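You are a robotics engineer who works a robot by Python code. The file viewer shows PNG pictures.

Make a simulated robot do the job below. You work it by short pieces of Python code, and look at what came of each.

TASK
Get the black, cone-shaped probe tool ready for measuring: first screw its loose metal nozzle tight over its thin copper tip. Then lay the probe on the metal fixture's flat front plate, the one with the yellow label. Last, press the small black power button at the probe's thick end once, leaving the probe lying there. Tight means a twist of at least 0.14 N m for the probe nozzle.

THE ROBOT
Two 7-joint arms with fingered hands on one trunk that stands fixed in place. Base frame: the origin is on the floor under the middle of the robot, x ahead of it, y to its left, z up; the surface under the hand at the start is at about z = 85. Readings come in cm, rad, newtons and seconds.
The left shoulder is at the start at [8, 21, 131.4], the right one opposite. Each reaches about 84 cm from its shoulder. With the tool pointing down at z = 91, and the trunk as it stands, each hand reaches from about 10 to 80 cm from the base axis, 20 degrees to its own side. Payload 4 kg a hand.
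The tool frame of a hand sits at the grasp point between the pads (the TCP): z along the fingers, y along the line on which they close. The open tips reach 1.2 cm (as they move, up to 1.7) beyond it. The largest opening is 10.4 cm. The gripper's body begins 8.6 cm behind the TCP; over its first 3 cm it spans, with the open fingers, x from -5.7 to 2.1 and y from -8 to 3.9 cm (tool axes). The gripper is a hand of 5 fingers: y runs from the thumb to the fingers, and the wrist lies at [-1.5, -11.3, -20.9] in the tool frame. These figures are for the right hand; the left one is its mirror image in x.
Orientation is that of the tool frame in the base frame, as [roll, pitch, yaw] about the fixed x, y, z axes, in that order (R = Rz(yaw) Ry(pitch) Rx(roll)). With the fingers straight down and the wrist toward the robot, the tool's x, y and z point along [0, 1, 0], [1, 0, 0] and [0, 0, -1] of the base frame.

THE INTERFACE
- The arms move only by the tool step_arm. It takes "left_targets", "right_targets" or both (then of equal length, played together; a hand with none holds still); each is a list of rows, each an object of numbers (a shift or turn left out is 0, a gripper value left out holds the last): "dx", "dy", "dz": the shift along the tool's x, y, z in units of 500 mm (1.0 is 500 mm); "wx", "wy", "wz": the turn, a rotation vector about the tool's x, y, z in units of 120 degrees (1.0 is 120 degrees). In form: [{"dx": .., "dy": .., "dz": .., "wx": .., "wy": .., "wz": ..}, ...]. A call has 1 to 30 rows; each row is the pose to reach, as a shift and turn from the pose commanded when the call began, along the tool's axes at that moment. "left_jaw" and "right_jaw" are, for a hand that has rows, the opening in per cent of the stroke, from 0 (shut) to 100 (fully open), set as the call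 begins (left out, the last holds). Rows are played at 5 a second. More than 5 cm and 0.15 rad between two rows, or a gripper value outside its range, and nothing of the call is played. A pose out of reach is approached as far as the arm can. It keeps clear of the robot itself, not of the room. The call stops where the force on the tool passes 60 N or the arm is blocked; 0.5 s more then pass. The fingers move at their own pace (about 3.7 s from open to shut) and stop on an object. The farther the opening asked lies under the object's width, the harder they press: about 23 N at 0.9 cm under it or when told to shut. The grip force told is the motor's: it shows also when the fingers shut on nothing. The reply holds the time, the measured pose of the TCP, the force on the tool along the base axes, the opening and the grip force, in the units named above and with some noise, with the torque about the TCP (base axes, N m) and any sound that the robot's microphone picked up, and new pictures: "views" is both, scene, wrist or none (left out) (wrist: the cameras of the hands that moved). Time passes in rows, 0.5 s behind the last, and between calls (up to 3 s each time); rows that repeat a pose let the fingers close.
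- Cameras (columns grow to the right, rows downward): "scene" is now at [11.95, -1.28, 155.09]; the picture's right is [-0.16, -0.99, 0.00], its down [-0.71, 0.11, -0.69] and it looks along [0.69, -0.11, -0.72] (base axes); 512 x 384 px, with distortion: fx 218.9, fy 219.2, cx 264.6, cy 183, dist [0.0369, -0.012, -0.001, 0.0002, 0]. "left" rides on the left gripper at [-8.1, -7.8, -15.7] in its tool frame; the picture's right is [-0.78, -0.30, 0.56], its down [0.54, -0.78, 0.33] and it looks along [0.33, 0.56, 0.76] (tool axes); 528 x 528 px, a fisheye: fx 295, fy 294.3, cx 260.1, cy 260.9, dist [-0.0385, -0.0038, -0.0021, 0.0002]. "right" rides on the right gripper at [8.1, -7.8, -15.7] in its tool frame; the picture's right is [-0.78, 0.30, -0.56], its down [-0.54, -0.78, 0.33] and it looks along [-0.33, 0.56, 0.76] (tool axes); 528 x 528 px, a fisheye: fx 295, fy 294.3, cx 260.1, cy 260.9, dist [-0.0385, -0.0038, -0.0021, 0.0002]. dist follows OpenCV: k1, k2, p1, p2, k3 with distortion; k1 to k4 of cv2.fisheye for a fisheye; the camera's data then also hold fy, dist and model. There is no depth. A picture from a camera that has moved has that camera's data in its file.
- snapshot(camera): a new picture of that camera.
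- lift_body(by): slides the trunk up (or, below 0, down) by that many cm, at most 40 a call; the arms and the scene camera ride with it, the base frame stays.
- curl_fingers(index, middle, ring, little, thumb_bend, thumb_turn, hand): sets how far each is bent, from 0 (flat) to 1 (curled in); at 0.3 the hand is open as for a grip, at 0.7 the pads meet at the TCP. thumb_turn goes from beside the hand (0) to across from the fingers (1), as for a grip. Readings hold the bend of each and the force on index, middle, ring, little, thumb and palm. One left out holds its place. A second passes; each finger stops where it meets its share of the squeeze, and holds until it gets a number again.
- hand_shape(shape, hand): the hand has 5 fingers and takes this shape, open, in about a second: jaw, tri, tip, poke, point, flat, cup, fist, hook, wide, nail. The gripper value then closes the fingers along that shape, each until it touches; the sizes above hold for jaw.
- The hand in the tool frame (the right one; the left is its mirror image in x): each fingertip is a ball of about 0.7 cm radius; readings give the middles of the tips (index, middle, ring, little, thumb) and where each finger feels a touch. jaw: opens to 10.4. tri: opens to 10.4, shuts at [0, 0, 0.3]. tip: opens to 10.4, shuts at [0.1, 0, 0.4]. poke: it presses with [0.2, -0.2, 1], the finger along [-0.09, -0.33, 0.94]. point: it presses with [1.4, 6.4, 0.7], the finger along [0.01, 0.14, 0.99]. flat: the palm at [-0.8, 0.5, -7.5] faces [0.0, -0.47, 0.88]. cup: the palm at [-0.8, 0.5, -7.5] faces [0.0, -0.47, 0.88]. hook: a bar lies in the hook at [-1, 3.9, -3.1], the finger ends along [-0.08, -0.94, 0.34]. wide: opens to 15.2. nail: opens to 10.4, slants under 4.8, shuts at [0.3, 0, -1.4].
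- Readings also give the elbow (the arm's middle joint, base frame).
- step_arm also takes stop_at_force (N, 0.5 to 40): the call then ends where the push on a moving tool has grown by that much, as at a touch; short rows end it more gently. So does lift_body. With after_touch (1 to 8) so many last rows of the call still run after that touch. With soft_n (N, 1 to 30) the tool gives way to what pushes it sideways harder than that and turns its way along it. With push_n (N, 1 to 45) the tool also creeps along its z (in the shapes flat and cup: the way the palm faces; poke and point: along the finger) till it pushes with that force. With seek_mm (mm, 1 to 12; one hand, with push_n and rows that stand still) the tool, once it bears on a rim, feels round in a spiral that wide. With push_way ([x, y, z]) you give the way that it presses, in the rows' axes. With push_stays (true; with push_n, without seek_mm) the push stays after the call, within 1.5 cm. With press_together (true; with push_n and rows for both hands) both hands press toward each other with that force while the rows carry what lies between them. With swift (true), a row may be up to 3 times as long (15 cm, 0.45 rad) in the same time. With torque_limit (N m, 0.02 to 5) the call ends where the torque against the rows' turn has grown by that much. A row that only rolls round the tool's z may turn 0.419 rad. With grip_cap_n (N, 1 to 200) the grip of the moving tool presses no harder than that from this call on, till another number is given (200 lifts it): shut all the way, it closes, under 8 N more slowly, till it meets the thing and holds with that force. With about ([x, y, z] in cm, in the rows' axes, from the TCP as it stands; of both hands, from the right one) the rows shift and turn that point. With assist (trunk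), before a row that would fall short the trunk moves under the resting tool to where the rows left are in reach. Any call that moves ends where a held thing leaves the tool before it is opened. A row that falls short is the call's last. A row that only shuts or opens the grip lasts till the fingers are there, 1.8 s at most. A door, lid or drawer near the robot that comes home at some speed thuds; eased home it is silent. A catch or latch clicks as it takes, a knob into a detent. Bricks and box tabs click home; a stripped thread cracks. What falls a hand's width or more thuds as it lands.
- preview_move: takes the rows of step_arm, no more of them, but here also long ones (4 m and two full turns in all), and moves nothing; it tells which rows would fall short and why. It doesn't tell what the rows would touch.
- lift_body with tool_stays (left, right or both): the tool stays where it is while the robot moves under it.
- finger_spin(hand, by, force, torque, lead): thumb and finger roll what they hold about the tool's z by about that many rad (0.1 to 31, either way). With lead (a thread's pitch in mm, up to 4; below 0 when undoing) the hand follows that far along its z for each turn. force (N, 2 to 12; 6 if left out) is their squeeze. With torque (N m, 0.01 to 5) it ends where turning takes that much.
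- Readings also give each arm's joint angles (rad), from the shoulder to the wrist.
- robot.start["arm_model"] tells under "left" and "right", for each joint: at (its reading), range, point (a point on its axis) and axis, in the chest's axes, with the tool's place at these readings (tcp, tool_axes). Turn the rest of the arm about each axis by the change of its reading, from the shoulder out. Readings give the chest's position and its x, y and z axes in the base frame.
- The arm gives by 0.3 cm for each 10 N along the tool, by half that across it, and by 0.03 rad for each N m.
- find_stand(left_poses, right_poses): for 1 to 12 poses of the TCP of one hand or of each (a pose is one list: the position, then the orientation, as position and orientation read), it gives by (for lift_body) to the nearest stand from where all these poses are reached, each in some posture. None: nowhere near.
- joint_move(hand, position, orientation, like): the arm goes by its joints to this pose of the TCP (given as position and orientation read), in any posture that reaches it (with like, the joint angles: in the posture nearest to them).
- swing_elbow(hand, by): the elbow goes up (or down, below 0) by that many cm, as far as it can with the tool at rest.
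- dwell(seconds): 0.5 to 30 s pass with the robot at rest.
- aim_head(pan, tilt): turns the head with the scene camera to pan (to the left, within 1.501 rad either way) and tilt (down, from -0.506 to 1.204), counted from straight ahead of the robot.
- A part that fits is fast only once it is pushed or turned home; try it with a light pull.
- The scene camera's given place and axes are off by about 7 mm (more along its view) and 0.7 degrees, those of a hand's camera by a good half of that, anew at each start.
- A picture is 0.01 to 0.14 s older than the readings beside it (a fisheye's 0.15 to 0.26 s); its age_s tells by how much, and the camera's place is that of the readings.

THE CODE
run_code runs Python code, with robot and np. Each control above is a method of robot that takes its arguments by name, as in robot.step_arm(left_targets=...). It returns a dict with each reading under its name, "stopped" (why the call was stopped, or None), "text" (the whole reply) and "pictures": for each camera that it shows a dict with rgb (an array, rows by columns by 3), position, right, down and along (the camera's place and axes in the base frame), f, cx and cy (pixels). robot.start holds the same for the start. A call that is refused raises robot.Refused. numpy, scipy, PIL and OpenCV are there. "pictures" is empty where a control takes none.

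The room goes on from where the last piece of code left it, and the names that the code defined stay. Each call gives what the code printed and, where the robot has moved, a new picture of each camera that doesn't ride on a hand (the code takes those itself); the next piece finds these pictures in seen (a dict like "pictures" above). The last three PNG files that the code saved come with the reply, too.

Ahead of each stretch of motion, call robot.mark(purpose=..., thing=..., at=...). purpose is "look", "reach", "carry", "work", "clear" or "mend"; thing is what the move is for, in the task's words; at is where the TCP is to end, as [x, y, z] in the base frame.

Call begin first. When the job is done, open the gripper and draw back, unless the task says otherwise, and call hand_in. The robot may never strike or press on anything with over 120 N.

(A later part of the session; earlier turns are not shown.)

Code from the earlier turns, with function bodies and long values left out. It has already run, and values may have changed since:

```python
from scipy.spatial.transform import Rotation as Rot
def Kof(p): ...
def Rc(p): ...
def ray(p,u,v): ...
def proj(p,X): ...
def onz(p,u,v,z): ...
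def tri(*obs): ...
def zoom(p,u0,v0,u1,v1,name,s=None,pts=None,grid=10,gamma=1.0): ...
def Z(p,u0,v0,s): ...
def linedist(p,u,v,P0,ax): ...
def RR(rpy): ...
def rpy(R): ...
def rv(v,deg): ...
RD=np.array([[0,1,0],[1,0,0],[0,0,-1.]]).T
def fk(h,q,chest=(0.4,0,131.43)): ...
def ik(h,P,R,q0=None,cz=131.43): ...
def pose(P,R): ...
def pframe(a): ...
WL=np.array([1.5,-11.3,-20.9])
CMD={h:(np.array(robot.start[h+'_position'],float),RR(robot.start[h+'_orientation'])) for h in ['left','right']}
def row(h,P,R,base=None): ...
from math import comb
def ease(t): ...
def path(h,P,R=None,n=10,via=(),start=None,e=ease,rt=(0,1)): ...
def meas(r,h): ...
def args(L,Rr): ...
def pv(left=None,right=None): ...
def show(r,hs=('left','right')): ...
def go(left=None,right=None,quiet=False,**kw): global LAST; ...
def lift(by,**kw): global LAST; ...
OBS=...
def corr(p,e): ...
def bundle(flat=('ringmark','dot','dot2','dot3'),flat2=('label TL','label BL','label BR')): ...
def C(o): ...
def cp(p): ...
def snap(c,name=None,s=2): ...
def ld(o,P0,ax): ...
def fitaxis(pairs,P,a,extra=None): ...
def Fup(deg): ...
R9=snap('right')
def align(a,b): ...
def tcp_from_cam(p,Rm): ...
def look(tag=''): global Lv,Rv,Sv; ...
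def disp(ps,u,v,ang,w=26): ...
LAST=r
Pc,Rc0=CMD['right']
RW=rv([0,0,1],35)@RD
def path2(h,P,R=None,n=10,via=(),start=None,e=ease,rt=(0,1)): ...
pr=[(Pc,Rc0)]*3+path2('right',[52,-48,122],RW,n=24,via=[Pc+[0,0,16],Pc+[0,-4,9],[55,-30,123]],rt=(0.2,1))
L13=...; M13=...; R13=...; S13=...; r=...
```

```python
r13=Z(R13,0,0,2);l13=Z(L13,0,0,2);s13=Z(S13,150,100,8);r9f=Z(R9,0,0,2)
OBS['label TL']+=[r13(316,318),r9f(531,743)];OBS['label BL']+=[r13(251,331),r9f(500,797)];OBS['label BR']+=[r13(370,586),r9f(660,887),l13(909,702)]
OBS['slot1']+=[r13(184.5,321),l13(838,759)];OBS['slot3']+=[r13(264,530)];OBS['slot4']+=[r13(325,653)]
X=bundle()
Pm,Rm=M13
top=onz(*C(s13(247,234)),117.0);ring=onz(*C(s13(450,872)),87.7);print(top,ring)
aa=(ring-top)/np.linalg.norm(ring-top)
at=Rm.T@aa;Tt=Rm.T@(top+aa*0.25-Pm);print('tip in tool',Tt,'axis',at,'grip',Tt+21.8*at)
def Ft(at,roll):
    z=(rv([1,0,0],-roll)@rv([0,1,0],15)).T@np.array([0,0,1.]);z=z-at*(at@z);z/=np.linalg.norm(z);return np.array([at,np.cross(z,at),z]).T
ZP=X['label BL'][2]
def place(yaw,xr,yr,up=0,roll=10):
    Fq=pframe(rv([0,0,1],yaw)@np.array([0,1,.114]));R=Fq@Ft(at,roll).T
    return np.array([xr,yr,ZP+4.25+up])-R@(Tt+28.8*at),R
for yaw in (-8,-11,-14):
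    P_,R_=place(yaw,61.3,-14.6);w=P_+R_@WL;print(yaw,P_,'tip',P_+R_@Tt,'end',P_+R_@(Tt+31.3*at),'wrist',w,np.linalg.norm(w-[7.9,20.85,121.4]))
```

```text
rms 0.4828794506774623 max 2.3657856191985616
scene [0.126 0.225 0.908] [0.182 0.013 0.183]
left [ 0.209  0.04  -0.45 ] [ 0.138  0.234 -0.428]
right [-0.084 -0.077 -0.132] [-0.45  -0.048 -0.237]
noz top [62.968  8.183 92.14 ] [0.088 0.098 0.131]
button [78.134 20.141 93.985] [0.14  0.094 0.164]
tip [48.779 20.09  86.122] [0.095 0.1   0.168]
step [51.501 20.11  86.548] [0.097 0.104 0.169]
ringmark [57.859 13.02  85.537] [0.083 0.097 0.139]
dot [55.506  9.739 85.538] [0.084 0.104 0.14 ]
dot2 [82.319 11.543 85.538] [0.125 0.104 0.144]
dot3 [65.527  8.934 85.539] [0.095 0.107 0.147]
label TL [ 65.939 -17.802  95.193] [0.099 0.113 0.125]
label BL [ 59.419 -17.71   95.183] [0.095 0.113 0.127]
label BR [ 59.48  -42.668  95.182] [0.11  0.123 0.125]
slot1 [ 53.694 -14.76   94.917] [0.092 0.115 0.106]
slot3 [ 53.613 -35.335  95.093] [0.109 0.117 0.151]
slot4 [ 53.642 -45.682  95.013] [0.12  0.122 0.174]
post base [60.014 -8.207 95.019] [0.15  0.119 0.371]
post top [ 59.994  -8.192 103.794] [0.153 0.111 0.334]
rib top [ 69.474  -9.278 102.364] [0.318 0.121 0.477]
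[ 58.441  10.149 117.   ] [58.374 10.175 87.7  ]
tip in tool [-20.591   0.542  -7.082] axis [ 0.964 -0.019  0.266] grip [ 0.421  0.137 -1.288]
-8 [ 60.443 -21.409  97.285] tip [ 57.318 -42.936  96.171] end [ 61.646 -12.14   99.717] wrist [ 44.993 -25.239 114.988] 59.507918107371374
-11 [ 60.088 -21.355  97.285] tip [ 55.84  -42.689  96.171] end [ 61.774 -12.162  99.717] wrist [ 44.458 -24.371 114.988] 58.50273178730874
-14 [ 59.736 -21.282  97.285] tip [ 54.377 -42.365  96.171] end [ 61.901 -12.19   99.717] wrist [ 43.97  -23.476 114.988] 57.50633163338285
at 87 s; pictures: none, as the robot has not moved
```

```python
CMD['left']=M13
Ph,Rh=place(-10,61.5,-14.8,up=2.2)
Pc,Rc0=CMD['left']
pl=path2('left',Ph,Rh,n=30,via=[Pc+[0,0,20],[58,-6,117],Ph+[-1,-2,17],Ph+[0,0,9]],rt=(0.1,0.85))
BOX={'post':([60,-9.1,85],[80,-7.3,103.9]),'plate':([49.3,-55,92],[70,-5.6,95.2]),'rib':([69.4,-52,85],[71,-8,102.5])}
def bd(p,b): return np.linalg.norm(np.maximum(0,np.maximum(np.array(b[0])-p,p-np.array(b[1]))),axis=-1)
F_=Ft(at,10);ang=np.linspace(0,2*np.pi,24)
prof=[(-.3,1),(2,1.3),(7,1.4),(15,2),(22,2.7),(27,3.4),(28,4.3),(29,4.3),(31.5,3.9)]
cloud=np.array([Tt+s*at+r_*(np.cos(t)*F_[:,1]+np.sin(t)*F_[:,2]) for s,r_ in prof for t in ang])
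hand=np.array([[x,y,z] for x in(-2.4,5.8) for y in (-5,0,5.5) for z in (-12,-6,1)])
for P_,R_ in pl[2::2]+[pl[-1]]:
    W=P_+cloud@R_.T;H=P_+hand@R_.T
    print(P_,{k:(float(bd(W,b_).min().round(1)),float(bd(H,b_).min().round(1))) for k,b_ in BOX.items()},'tip-right',np.linalg.norm(P_+R_@Tt-[51.6,-47.7,122]).round(1))
print(max(np.linalg.norm(p[0]-q[0]) for p,q in zip(pl,pl[1:])),max(Rot.from_matrix(p[1].T@q[1]).magnitude() for p,q in zip(pl,pl[1:])))
ok=pv(pl)
```

```text
[58.469  8.777 96.473] {'post': (13.2, 14.5), 'plate': (11.6, 12.4), 'rib': (16.9, 16.9)} tip-right 58.3
[58.463  8.562 98.871] {'post': (13.3, 14.3), 'plate': (11.5, 13.0), 'rib': (17.0, 16.6)} tip-right 57.2
[ 58.45    7.867 102.133] {'post': (13.2, 13.4), 'plate': (11.5, 13.8), 'rib': (16.9, 15.8)} tip-right 54.3
[ 58.434   6.253 105.871] {'post': (12.5, 12.0), 'plate': (11.5, 14.3), 'rib': (16.3, 14.9)} tip-right 49.6
[ 58.439   3.328 109.448] {'post': (10.8, 10.7), 'plate': (11.7, 14.6), 'rib': (14.8, 14.0)} tip-right 43.1
[ 58.505  -0.852 112.176] {'post': (8.4, 9.8), 'plate': (11.9, 14.9), 'rib': (12.9, 13.3)} tip-right 35.2
[ 58.665  -5.797 113.72 ] {'post': (6.0, 9.4), 'plate': (12.2, 15.3), 'rib': (11.2, 12.5)} tip-right 26.6
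[ 58.935 -10.965 114.02 ] {'post': (4.8, 8.5), 'plate': (12.7, 16.0), 'rib': (10.0, 11.8)} tip-right 18.4
[ 59.317 -15.826 112.962] {'post': (4.4, 8.4), 'plate': (13.1, 15.7), 'rib': (9.3, 11.5)} tip-right 12.4
[ 59.775 -19.55  110.317] {'post': (3.4, 8.0), 'plate': (11.7, 12.7), 'rib': (8.0, 8.6)} tip-right 12.2
[ 60.145 -21.248 106.666] {'post': (2.4, 7.1), 'plate': (8.9, 8.9), 'rib': (5.8, 5.3)} tip-right 16.7
[ 60.332 -21.595 103.357] {'post': (2.3, 6.8), 'plate': (5.9, 5.5), 'rib': (4.3, 3.9)} tip-right 20.8
[ 60.395 -21.589 100.949] {'post': (2.3, 6.7), 'plate': (3.5, 3.1), 'rib': (3.7, 2.8)} tip-right 23.2
[ 60.406 -21.575  99.656] {'post': (2.3, 6.7), 'plate': (2.3, 1.8), 'rib': (3.6, 2.7)} tip-right 24.4
[ 60.406 -21.575  99.485] {'post': (2.3, 6.7), 'plate': (2.1, 1.6), 'rib': (3.6, 2.7)} tip-right 24.6
2.608401391171068 0.11249263834075138
every row is in reach
left fingertips at the last pose, as now bent (base frame): [[63.0, -22.3, 99.3], [63.6, -21.0, 99.9], [64.0, -19.5, 101.0], [63.7, -18.5, 102.7], [57.7, -20.7, 98.6]]
at 87 s; pictures: scene
```

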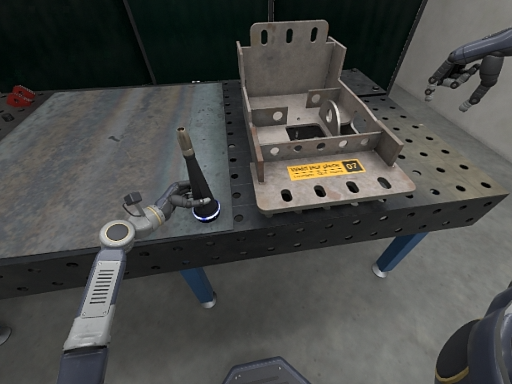

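```python
pl=path2('left',Ph,Rh,n=30,via=[Pc+[0,0,20],[58,-6,117],Ph+[-1,-2,17],Ph+[0,0,9]],rt=(0.1,0.8))
if pv(pl):
    robot.mark(purpose='carry',thing='black cone-shaped probe tool',at=[60.4,-21.6,97.3])
    r=go(left=pl)
    L14=snap('left','l.png');R14=snap('right');S14=snap('scene');M14=meas(r,'left')
    Pm,Rm=M14;pts=[Pm+Rm@(Tt+s*at) for s in (-.25,6.5,28.8)]+[Pm+Rm@(Tt+30.1*at-4.4*F_[:,2])]
    zoom(R14,70,90,290,320,'a.png',gamma=.7,pts=proj(cp(R14),pts))
    zoom(S14,245,125,385,225,'b.png',gamma=.7,pts=proj(cp(S14),pts))
```

```text
every row is in reach
left fingertips at the last pose, as now bent (base frame): [[63.0, -22.3, 99.3], [63.6, -21.0, 99.9], [64.0, -19.5, 101.0], [63.7, -18.5, 102.7], [57.7, -20.7, 98.6]]
time_s: 93.8
left_position: [60.43, -21.3, 99.46]
left_orientation: [2.953, -0.387, 1.433]
left_contact_force: [-0.1, -0.5, -6.5]
left_wrist_torque: [-0.06, -0.04, -0.02]
left_width: 2.35
left_gripper_force: 23.7
left_shape: jaw
left_bend: [0.68, 0.66, 0.56, 0.54, 0.62, 1.0]
left_finger forces: [7.9, 1.5, 5.4, 4.9, 19.6, 0.1]
left_fingertips: [[-0.55, 1.19, 0.21], [1.03, 1.51, 0.2], [2.69, 2.58, -0.09], [4.15, 2.96, -1.21], [-0.12, -1.38, 0.08]]
left_touch: [[-0.95, 2.43, -4.83], [1.4, 1.24, -0.15], [2.94, 2.29, -0.29], [4.19, 2.6, -1.25], [0.18, -2.08, -2.63]]
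left_joint angles: [-0.719, 1.456, -1.326, 0.363, 0.421, -1.314, 0.89]
left_elbow: [31.62, 2.76, 117.81]
left joints allow a turn about the tool's z of: [1.047, -0.175]
chest position: [0.51, -0.35, 121.32]
a.png origin 70 90 scale 4
b.png origin 245 125 scale 7
at 94 s; pictures: scene, l.png, a.png, b.png
```

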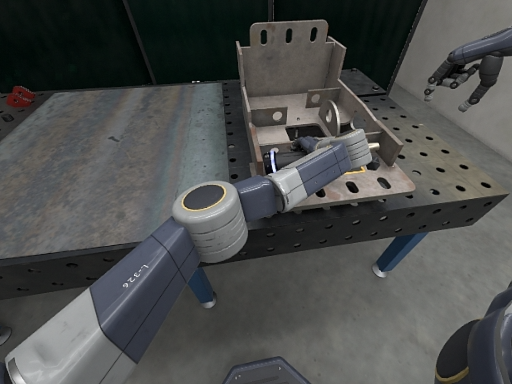

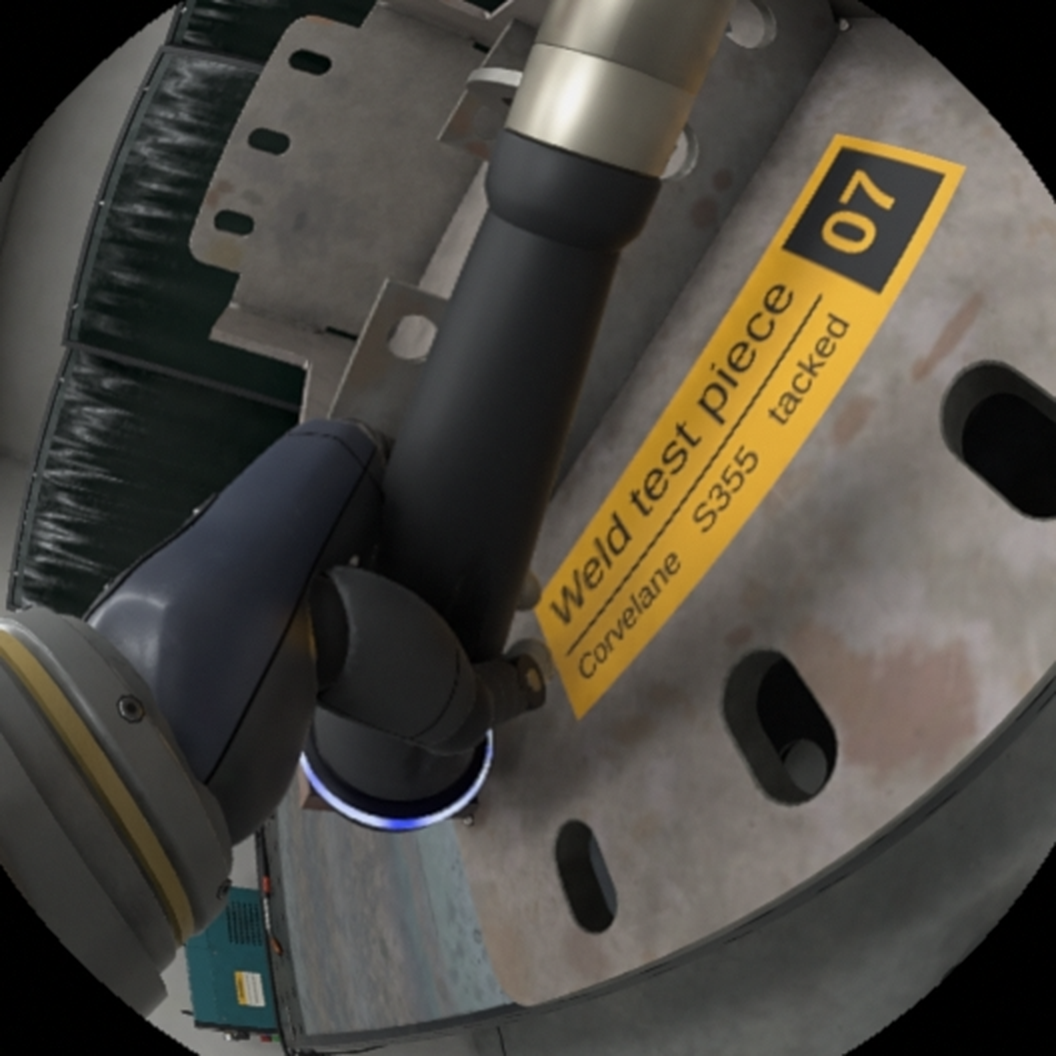

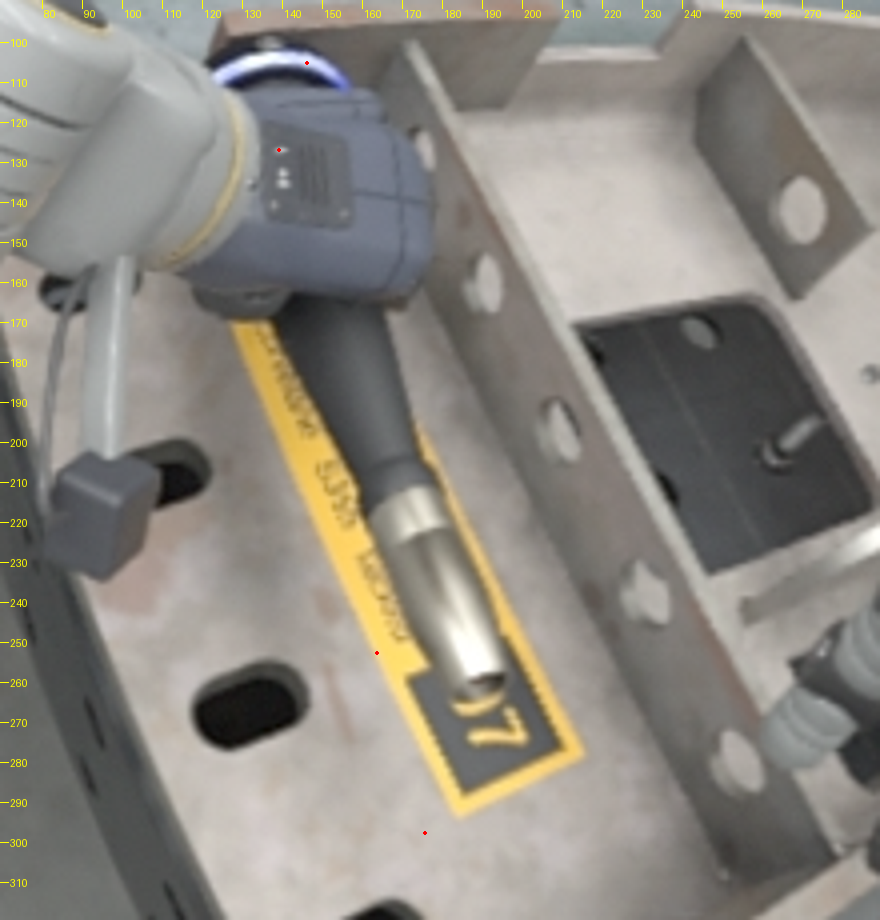

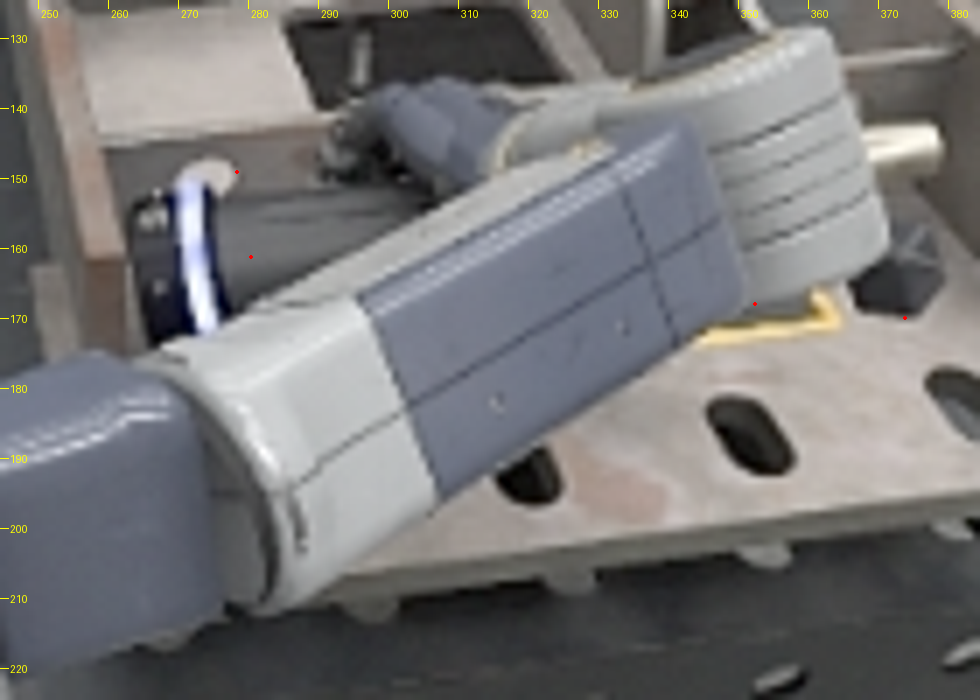

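```python
L15=snap('left');R15=snap('right');S15=snap('scene')
zoom(L15,130,0,390,430,'a.png',gamma=.6,s=3,grid=20)
zoom(R15,105,85,215,275,'b.png',gamma=.6,s=6)
zoom(S15,250,125,390,185,'c.png',gamma=.7,s=10)
```

```text
a.png origin 130 0 scale 3
b.png origin 105 85 scale 6
c.png origin 250 125 scale 10
at 94 s; pictures: a.png, b.png, c.png
```

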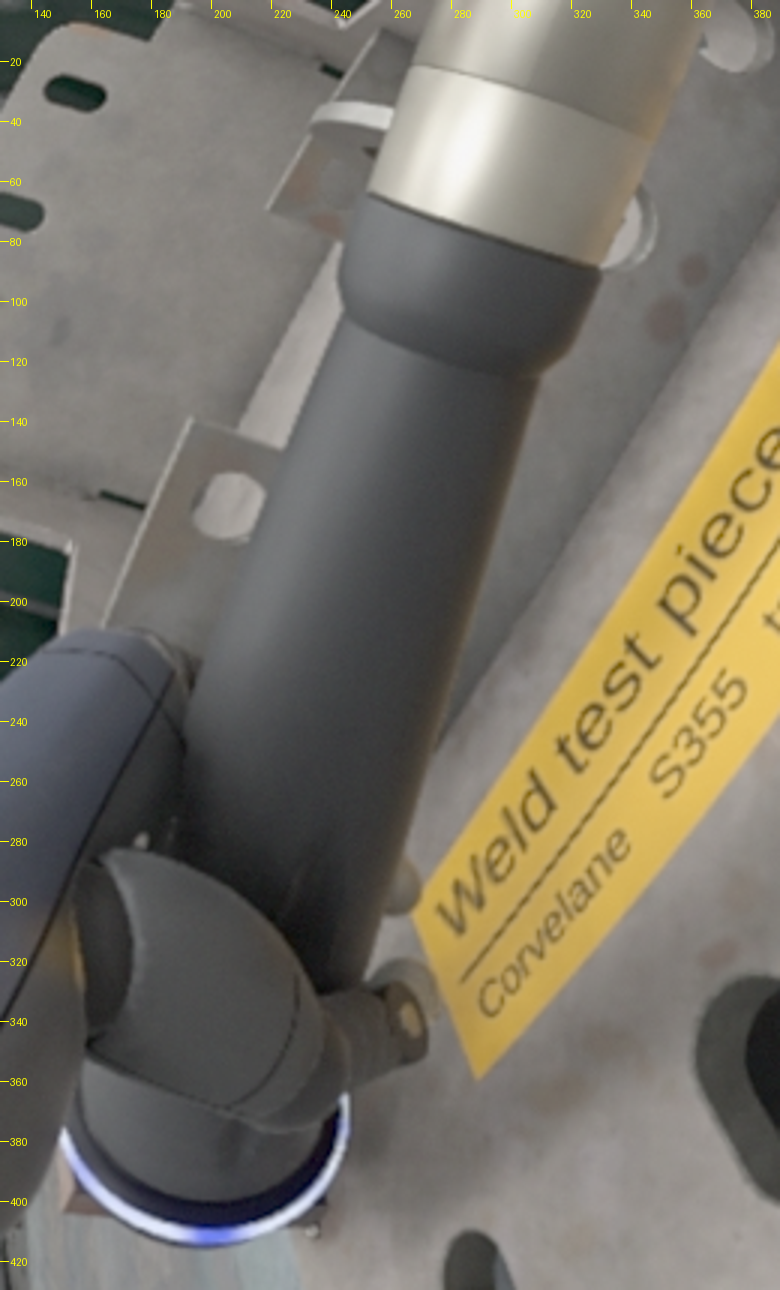

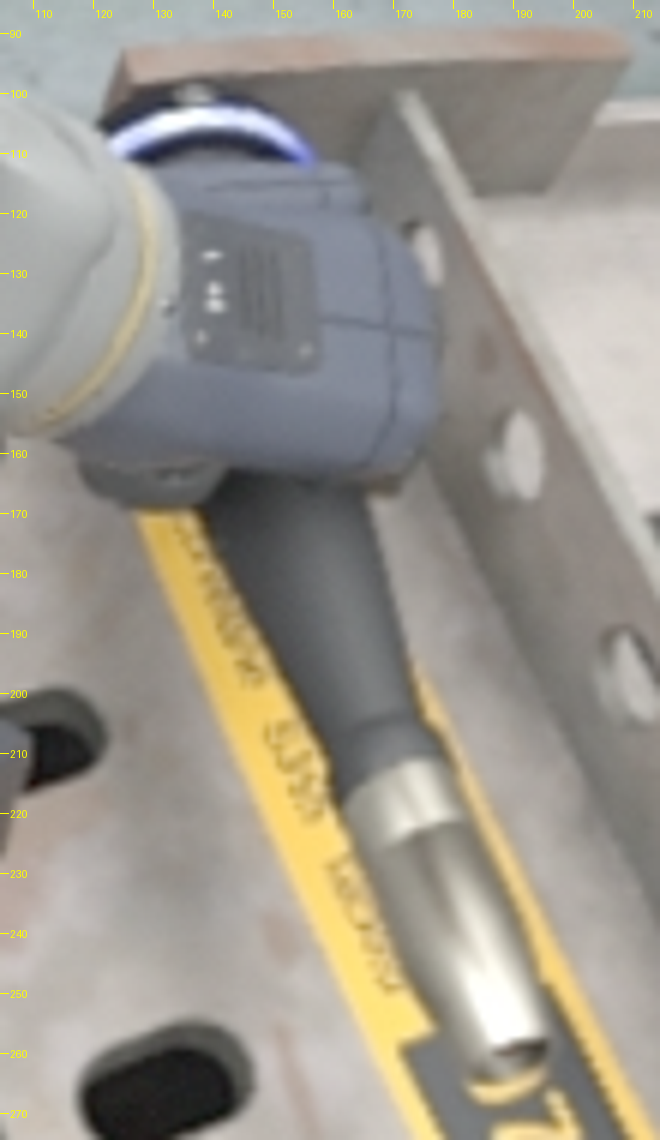

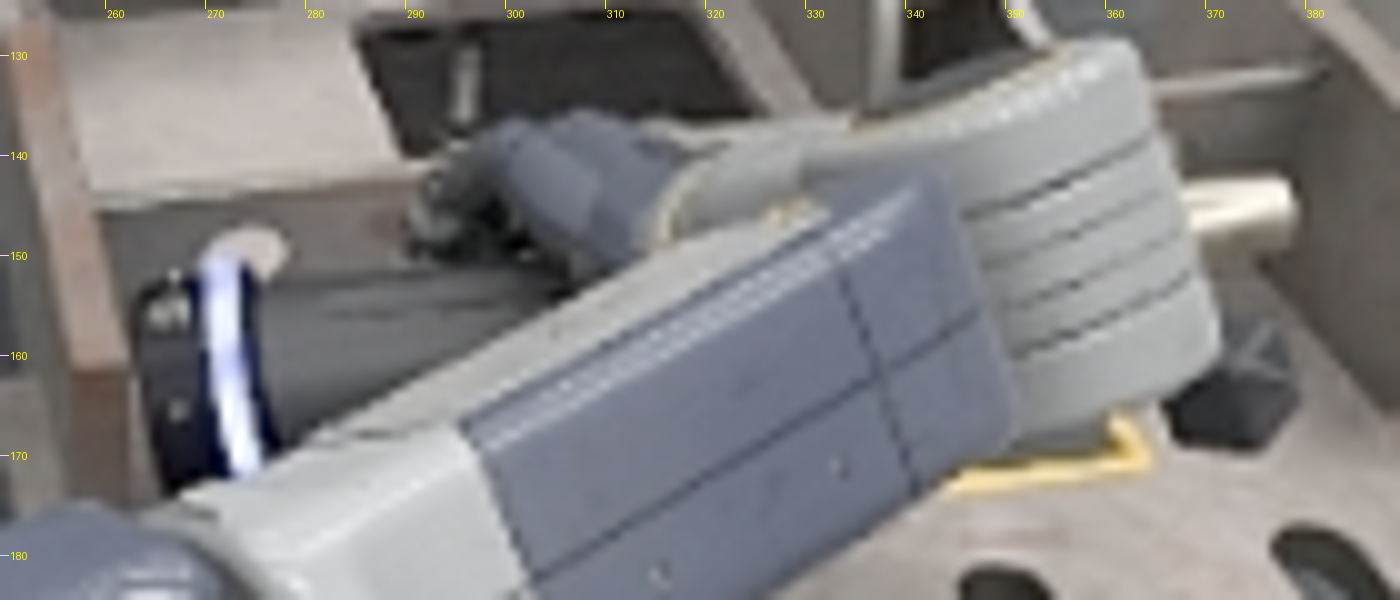

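```python
l15=Z(L15,130,0,3);r15=Z(R15,105,85,6);s15=Z(S15,250,125,10)
top,res=tri(C(r15(520,1055)),C(s15(1290,203)));print('top',top,res)
Bt,res=tri(C(r15(195,94)),C(s15(168,315)));print('button',Bt,res)
pairs=[(l15(412,66),l15(657,140)),(l15(367,192),l15(603,268)),(l15(345,315),l15(540,380)),(l15(200,670),l15(440,740)),(l15(62,1130),l15(318,1200)),
(r15(342,803),r15(452,765)),(r15(388,935),r15(512,895)),(r15(225,560),r15(372,510)),(s15(1200,178),s15(1205,240))]
a0=np.array([0.1,1,0.]);Pa,aa=fitaxis(pairs,top,a0/np.linalg.norm(a0),extra=.5)
d=Bt-Pa;rad=d-aa*(d@aa);print('button s',d@aa,'radial',rad,np.linalg.norm(rad))
print('end',Pa+aa*31.55,'ring',Pa+aa*29)
Pm,Rm=M14
print('tool: top',Rm.T@(Pa-Pm),'axis',Rm.T@aa,'rad',Rm.T@rad)
for t in LAST['left_touch']+LAST['left_fingertips']:
    W=Pm+Rm@np.array(t);d=W-Pa;print(W,'s %.1f'%(d@aa),d-aa*(d@aa),np.linalg.norm(d-aa*(d@aa)).round(2))
```

```text
top [ 56.44 -40.5  108.  ] [0.01 0.01]
button [ 61.58 -10.27 104.2 ] [0.04 0.04]
left s 5.04 4.97 dia 2.78 off -0.11
left s 6.72 6.72 dia 2.79 off -0.09
left s 8.30 8.34 dia 2.43 off -0.08
left s 13.97 13.95 dia 3.80 off 0.00
left s 30.84 30.84 dia 8.60 off 0.05
right s 7.25 6.96 dia 2.48 off -0.05
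right s 3.73 3.37 dia 2.64 off -0.12
right s 15.43 14.92 dia 3.73 off 0.03
scene s 2.05 2.15 dia 1.70 off 0.33
axis [ 56.513 -40.507 107.858] [ 0.176  0.951 -0.254]
button s 30.57897155424937 radial [-0.329  1.156  4.103] 4.274996475882093
end [ 62.08  -10.502  99.851] ring [ 61.63  -12.927 100.498]
tool: top [-14.947   1.622 -15.124] axis [ 0.799 -0.069  0.597] rad [ 2.567  0.159 -3.415]
[ 61.507 -24.319 103.917] s 17.3 [ 1.946 -0.243  0.444] 2.01
[ 61.767 -20.321 100.34 ] s 22.0 [ 1.367 -0.768 -1.926] 2.48
[ 62.941 -19.172 101.231] s 23.1 [ 2.351 -0.64  -0.763] 2.55
[ 63.172 -18.416 102.63 ] s 23.5 [ 2.51  -0.269  0.739] 2.63
[ 57.827 -21.606 101.559] s 19.8 [-2.18   0.065 -1.272] 2.53
[ 61.556 -21.977  99.268] s 20.7 [ 1.392 -1.149 -3.338] 3.79
[ 62.063 -20.596  99.929] s 21.9 [ 1.681 -0.943 -2.364] 3.05
[ 63.236 -19.392 101.005] s 23.0 [ 2.664 -0.765 -1.014] 2.95
[ 63.523 -18.513 102.641] s 23.5 [ 2.867 -0.334  0.741] 2.98
[ 59.104 -21.1    99.102] s 21.1 [-1.138 -0.694 -3.391] 3.64
at 94 s; pictures: none, as the robot has not moved
```

```python
at=Rm.T@aa;Tt=Rm.T@(Pa+aa*0.25-Pm);zt=-Rm.T@rad;zt/=np.linalg.norm(zt);F_=np.array([at,np.cross(zt,at),zt]).T
tipsL=np.array(LAST['left_fingertips'])
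Fn=Rm@F_;F0=pframe(aa);print('roll now',np.degrees(Rot.from_matrix(F0.T@Fn).as_rotvec()))
def place2(pitch,yaw,roll,xr,yr,up=0):
    Fq=pframe(rv([0,0,1],yaw)@np.array([0,1,np.tan(np.radians(pitch))]))@rv([1,0,0],roll);R=Fq@F_.T
    return np.array([xr,yr,95.1+4.27+up])-R@(Tt+28.75*at),R
print('now',np.linalg.norm(Pm+Rm@WL-[8.1,20.6,121.35]))
for pitch in (-8,-4,0,4):
  for yaw,xr in ((-10,61),(-14,62),(-18,63)):
    for roll in (0,-7):
        P_,R_=place2(pitch,yaw,roll,xr,-13.6);w=P_+R_@WL
        print(pitch,yaw,roll,P_,'d %.1f'%np.linalg.norm(w-[8.1,20.6,121.35]),'hd %.1f'%np.linalg.norm((w-[8.1,20.6,121.35])[:2]),'tip',P_+R_@Tt,'low finger %.1f'%((P_+tipsL@R_.T)[:,2].min()-0.7),'cam z %.1f'%(P_+R_@[-8.1,-7.8,-15.7])[2])
```

```text
roll now [-7.175  0.     0.   ]
now 58.485496376754384
-8 -10 0 [ 59.515 -21.741  97.334] d 61.2 hd 60.9 tip [ 56.056 -41.638 103.371] low finger 96.2 cam z 106.8
-8 -10 -7 [ 59.896 -21.805  97.352] d 60.3 hd 59.9 tip [ 56.056 -41.638 103.371] low finger 96.3 cam z 105.6
-8 -14 0 [ 59.951 -21.617  97.334] d 60.4 hd 60.1 tip [ 55.112 -41.225 103.371] low finger 96.2 cam z 106.8
-8 -14 -7 [ 60.327 -21.708  97.352] d 59.4 hd 59.0 tip [ 55.112 -41.225 103.371] low finger 96.3 cam z 105.6
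-8 -18 0 [ 60.397 -21.455  97.334] d 59.6 hd 59.3 tip [ 54.202 -40.677 103.371] low finger 96.2 cam z 106.8
-8 -18 -7 [ 60.765 -21.572  97.352] d 58.5 hd 58.1 tip [ 54.202 -40.677 103.371] low finger 96.3 cam z 105.6
-4 -10 0 [ 59.544 -21.581  96.762] d 62.1 hd 61.7 tip [ 56.02  -41.844 101.375] low finger 95.6 cam z 105.2
-4 -10 -7 [ 59.924 -21.647  96.78 ] d 61.2 hd 60.6 tip [ 56.02  -41.844 101.375] low finger 95.7 cam z 104.0
-4 -14 0 [ 59.99  -21.46   96.762] d 61.2 hd 60.8 tip [ 55.062 -41.428 101.375] low finger 95.6 cam z 105.2
-4 -14 -7 [ 60.366 -21.552  96.78 ] d 60.2 hd 59.6 tip [ 55.062 -41.428 101.375] low finger 95.7 cam z 104.0
-4 -18 0 [ 60.447 -21.301  96.762] d 60.3 hd 59.9 tip [ 54.137 -40.876 101.375] low finger 95.6 cam z 105.2
-4 -18 -7 [ 60.815 -21.419  96.78 ] d 59.2 hd 58.6 tip [ 54.137 -40.876 101.375] low finger 95.7 cam z 104.0
0 -10 0 [ 59.579 -21.382  96.202] d 62.9 hd 62.4 tip [ 56.008 -41.913  99.37 ] low finger 95.0 cam z 103.6
0 -10 -7 [ 59.959 -21.449  96.22 ] d 62.0 hd 61.2 tip [ 56.008 -41.913  99.37 ] low finger 95.2 cam z 102.4
0 -14 0 [ 60.039 -21.264  96.202] d 61.9 hd 61.4 tip [ 55.045 -41.496  99.37 ] low finger 95.0 cam z 103.6
0 -14 -7 [ 60.414 -21.358  96.22 ] d 61.0 hd 60.2 tip [ 55.045 -41.496  99.37 ] low finger 95.2 cam z 102.4
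0 -18 0 [ 60.509 -21.109  96.202] d 61.0 hd 60.5 tip [ 54.116 -40.943  99.37 ] low finger 95.0 cam z 103.6
0 -18 -7 [ 60.877 -21.228  96.22 ] d 59.9 hd 59.2 tip [ 54.116 -40.943  99.37 ] low finger 95.2 cam z 102.4
4 -10 0 [ 59.62  -21.146  95.658] d 63.7 hd 63.0 tip [ 56.02  -41.844  97.365] low finger 94.5 cam z 102.0
4 -10 -7 [ 60.001 -21.214  95.676] d 62.8 hd 61.8 tip [ 56.02  -41.844  97.365] low finger 94.6 cam z 100.8
4 -14 0 [ 60.097 -21.031  95.658] d 62.7 hd 62.0 tip [ 55.062 -41.428  97.365] low finger 94.5 cam z 102.0
4 -14 -7 [ 60.472 -21.126  95.676] d 61.7 hd 60.7 tip [ 55.062 -41.428  97.365] low finger 94.6 cam z 100.8
4 -18 0 [ 60.584 -20.88   95.658] d 61.7 hd 61.0 tip [ 54.137 -40.876  97.365] low finger 94.5 cam z 102.0
4 -18 -7 [ 60.951 -21.001  95.676] d 60.6 hd 59.6 tip [ 54.137 -40.876  97.365] low finger 94.6 cam z 100.8
at 94 s; pictures: none, as the robot has not moved
```

```python
cloud=np.array([Tt+s*at+r_*(np.cos(t)*F_[:,1]+np.sin(t)*F_[:,2]) for s,r_ in prof[:-1]+[(31.3,3.85)] for t in ang])
CMD['left']=M14
Pg,Rg=place2(-5,-16,-7,62.6,-13.7,up=0.45)
print('d',np.linalg.norm(Pg-[0,0,.5]+Rg@WL-[8.1,20.6,121.35]))
pl=path2('left',Pg,Rg,n=7,via=[M14[0]+[0,-0.5,-0.8]])+[(Pg-[0,0,0.1*i],Rg) for i in range(1,12)]
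for P_,R_ in [M14]+pl[:7]+pl[8::3]:
    W=P_+cloud@R_.T
    print(P_,{k:float(bd(W,b_).min().round(2)) for k,b_ in BOX.items()})
if pv(pl):
    r=go(left=pl,stop_at_force=2.5)
    L16=snap('left','l.png');R16=snap('right');S16=snap('scene');M16=meas(r,'left')
    zoom(R16,70,90,290,320,'a.png',gamma=.7)
    zoom(S16,245,125,385,225,'b.png',gamma=.7)
```

```text
d 59.6713594483852
[ 60.43 -21.3   99.46] {'post': 0.23, 'plate': 0.93, 'rib': 3.51}
[ 60.431 -21.361  99.356] {'post': 0.32, 'plate': 0.92, 'rib': 3.47}
[ 60.443 -21.491  99.075] {'post': 0.52, 'plate': 0.88, 'rib': 3.34}
[ 60.477 -21.609  98.669] {'post': 0.74, 'plate': 0.8, 'rib': 3.13}
[ 60.534 -21.668  98.214] {'post': 0.93, 'plate': 0.63, 'rib': 2.89}
[ 60.6   -21.67   97.794] {'post': 1.0, 'plate': 0.47, 'rib': 2.65}
[ 60.655 -21.647  97.489] {'post': 1.07, 'plate': 0.36, 'rib': 2.48}
[ 60.677 -21.633  97.372] {'post': 1.07, 'plate': 0.32, 'rib': 2.42}
[ 60.677 -21.633  97.172] {'post': 1.07, 'plate': 0.12, 'rib': 2.42}
[ 60.677 -21.633  96.872] {'post': 1.07, 'plate': 0.0, 'rib': 2.42}
[ 60.677 -21.633  96.572] {'post': 1.07, 'plate': 0.0, 'rib': 2.42}
[ 60.677 -21.633  96.272] {'post': 1.07, 'plate': 0.0, 'rib': 2.42}
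every row is in reach
left fingertips at the last pose, as now bent (base frame): [[61.8, -22.5, 95.9], [62.4, -21.3, 96.8], [63.6, -20.4, 98.1], [64.0, -19.8, 99.9], [59.5, -21.3, 95.8]]
time_s: 98.1
left_position: [60.72, -21.83, 96.32]
left_orientation: [2.949, -0.557, 1.333]
left_contact_force: [0.5, -0.3, -4.1]
left_wrist_torque: [0.13, -0.06, -0.04]
left_width: 2.31
left_gripper_force: 22.8
left_shape: jaw
left_bend: [0.67, 0.66, 0.56, 0.54, 0.62, 1.0]
left_finger forces: [7.9, 1.1, 4.9, 4.8, 18.8, 0.0]
left_fingertips: [[-0.63, 1.24, 0.37], [0.95, 1.47, 0.11], [2.69, 2.58, -0.09], [4.23, 3.15, -1.23], [0.01, -1.28, 0.13]]
left_touch: [[-0.93, 2.36, -4.67], [1.44, 1.26, -0.25], [2.89, 2.31, -0.31], [4.16, 2.66, -1.21], [0.18, -2.19, -2.54]]
left_joint angles: [-0.869, 1.417, -1.363, 0.112, 0.377, -1.178, 0.763]
left_elbow: [28.52, -0.3, 116.22]
left joints allow a turn about the tool's z of: [0.873, 0.0]
chest position: [0.48, -0.37, 121.32]
stopped in row 18 (left hand): the force on the tool changed by as much as was asked; the commanded pose now lies on the row's line, as far along as the tool got
a.png origin 70 90 scale 4
b.png origin 245 125 scale 7
at 98 s; pictures: scene, l.png, a.png, b.png
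```

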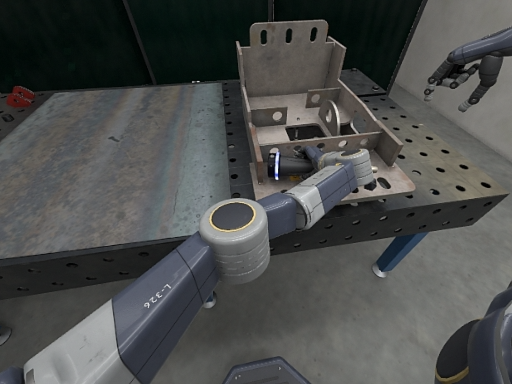

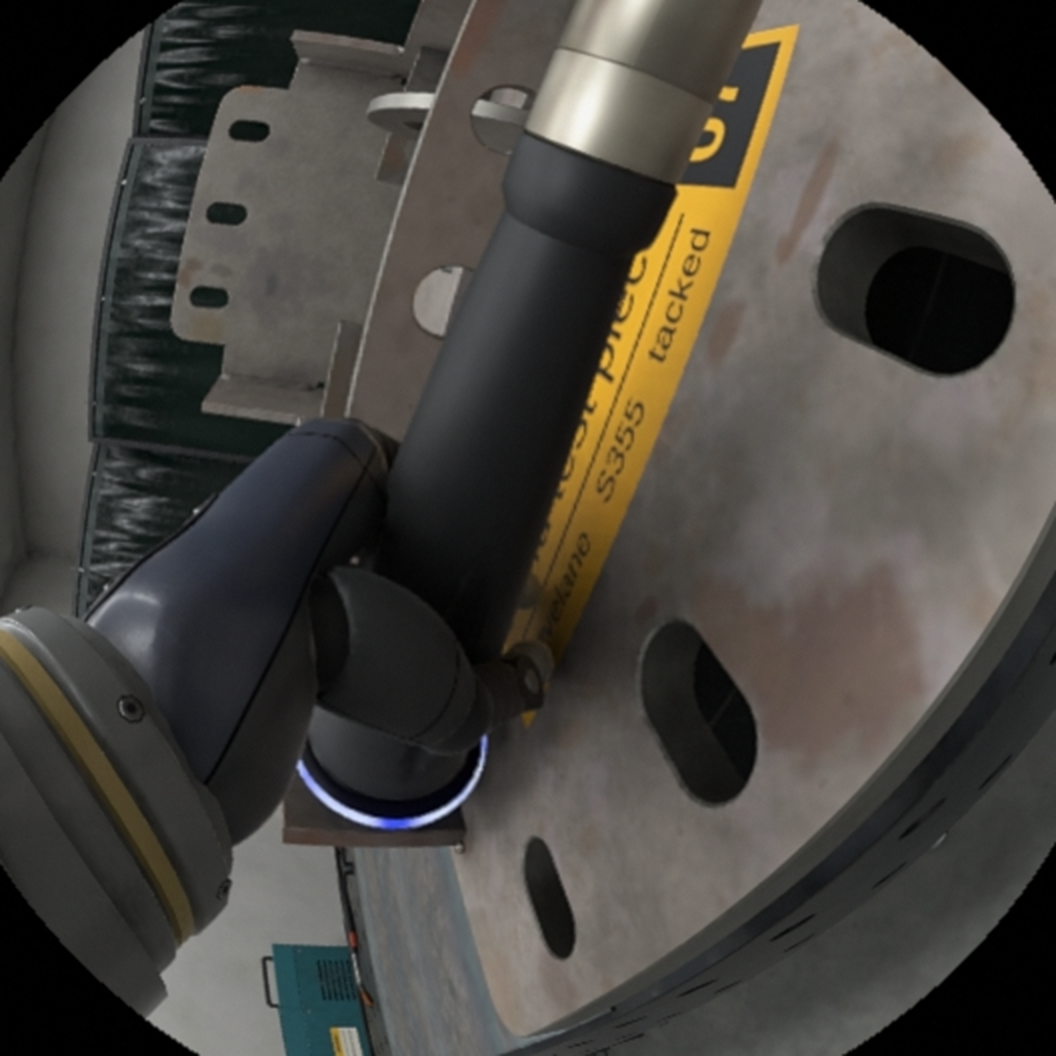

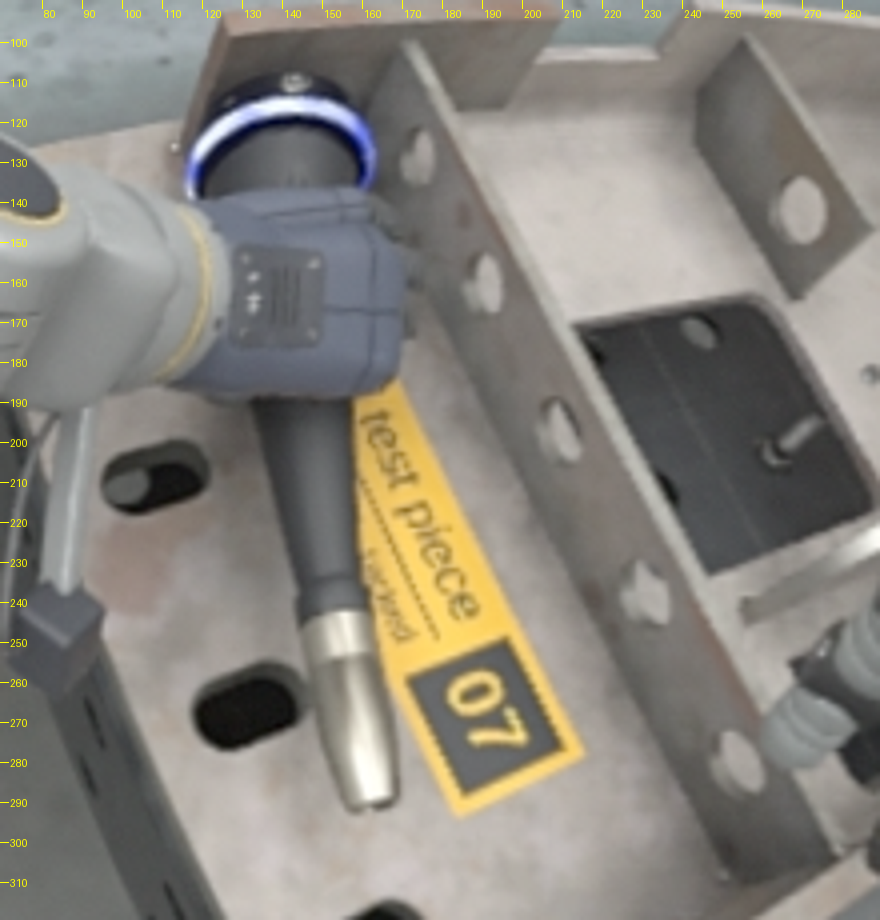

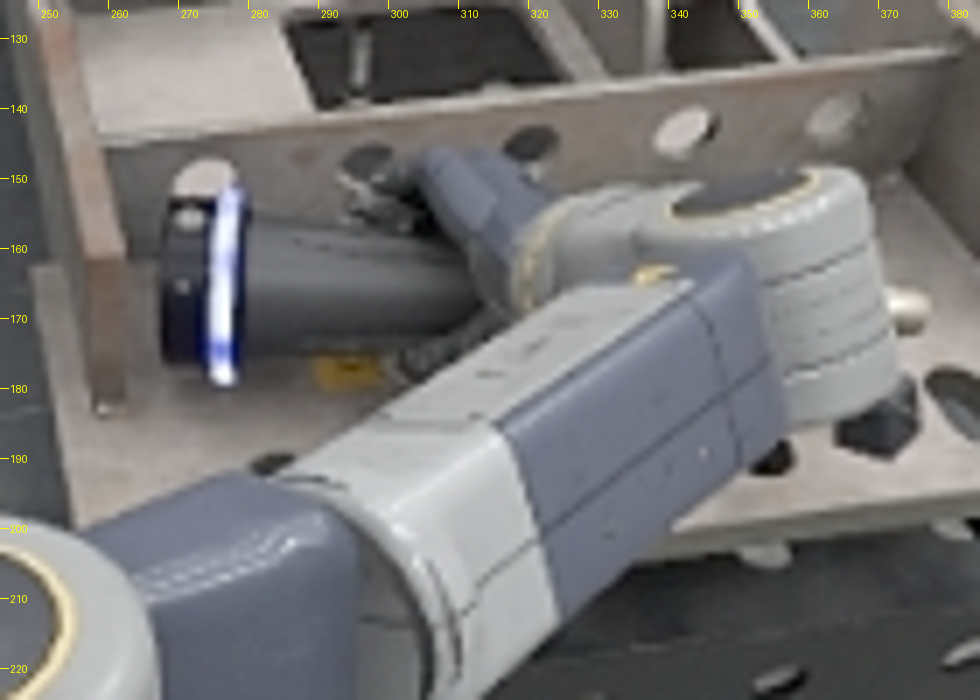

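```python
Pc,Rc0=CMD['left']
pl=[(Pc+[0,0,z],Rc0) for z in (0,0.03,0.1,0.2,0.3,0.4,0.5,0.55,0.6,0.6)]
r=go(left=pl,left_jaw=50)
L17=snap('left','l.png');R17=snap('right');S17=snap('scene');M17=meas(r,'left')
zoom(R17,70,90,290,320,'a.png',gamma=.7)
zoom(S17,245,125,385,225,'b.png',gamma=.7)
```

```text
time_s: 102.7
left_position: [60.9, -21.66, 96.98]
left_orientation: [2.952, -0.553, 1.333]
left_contact_force: [1.1, 0.0, -0.7]
left_wrist_torque: [0.01, -0.01, 0.01]
left_width: 5.21
left_gripper_force: 0.1
left_shape: jaw
left_bend: [0.5, 0.5, 0.5, 0.5, 0.5, 1.0]
left_finger forces: [0.0, 0.0, 0.7, 0.0, 0.0, 0.1]
left_fingertips: [[-0.58, 3.3, 0.42], [1.12, 3.29, 0.44], [2.71, 3.45, -0.04], [4.22, 3.68, -1.2], [0.01, -3.5, 0.33]]
left_touch: [-, -, [2.68, 2.77, 0.11], -, -]
left_joint angles: [-0.852, 1.426, -1.358, 0.14, 0.377, -1.194, 0.757]
left_elbow: [28.87, -0.01, 116.99]
left joints allow a turn about the tool's z of: [0.873, 0.0]
chest position: [0.45, -0.29, 121.48]
a.png origin 70 90 scale 4
b.png origin 245 125 scale 7
at 103 s; pictures: scene, l.png, a.png, b.png
```

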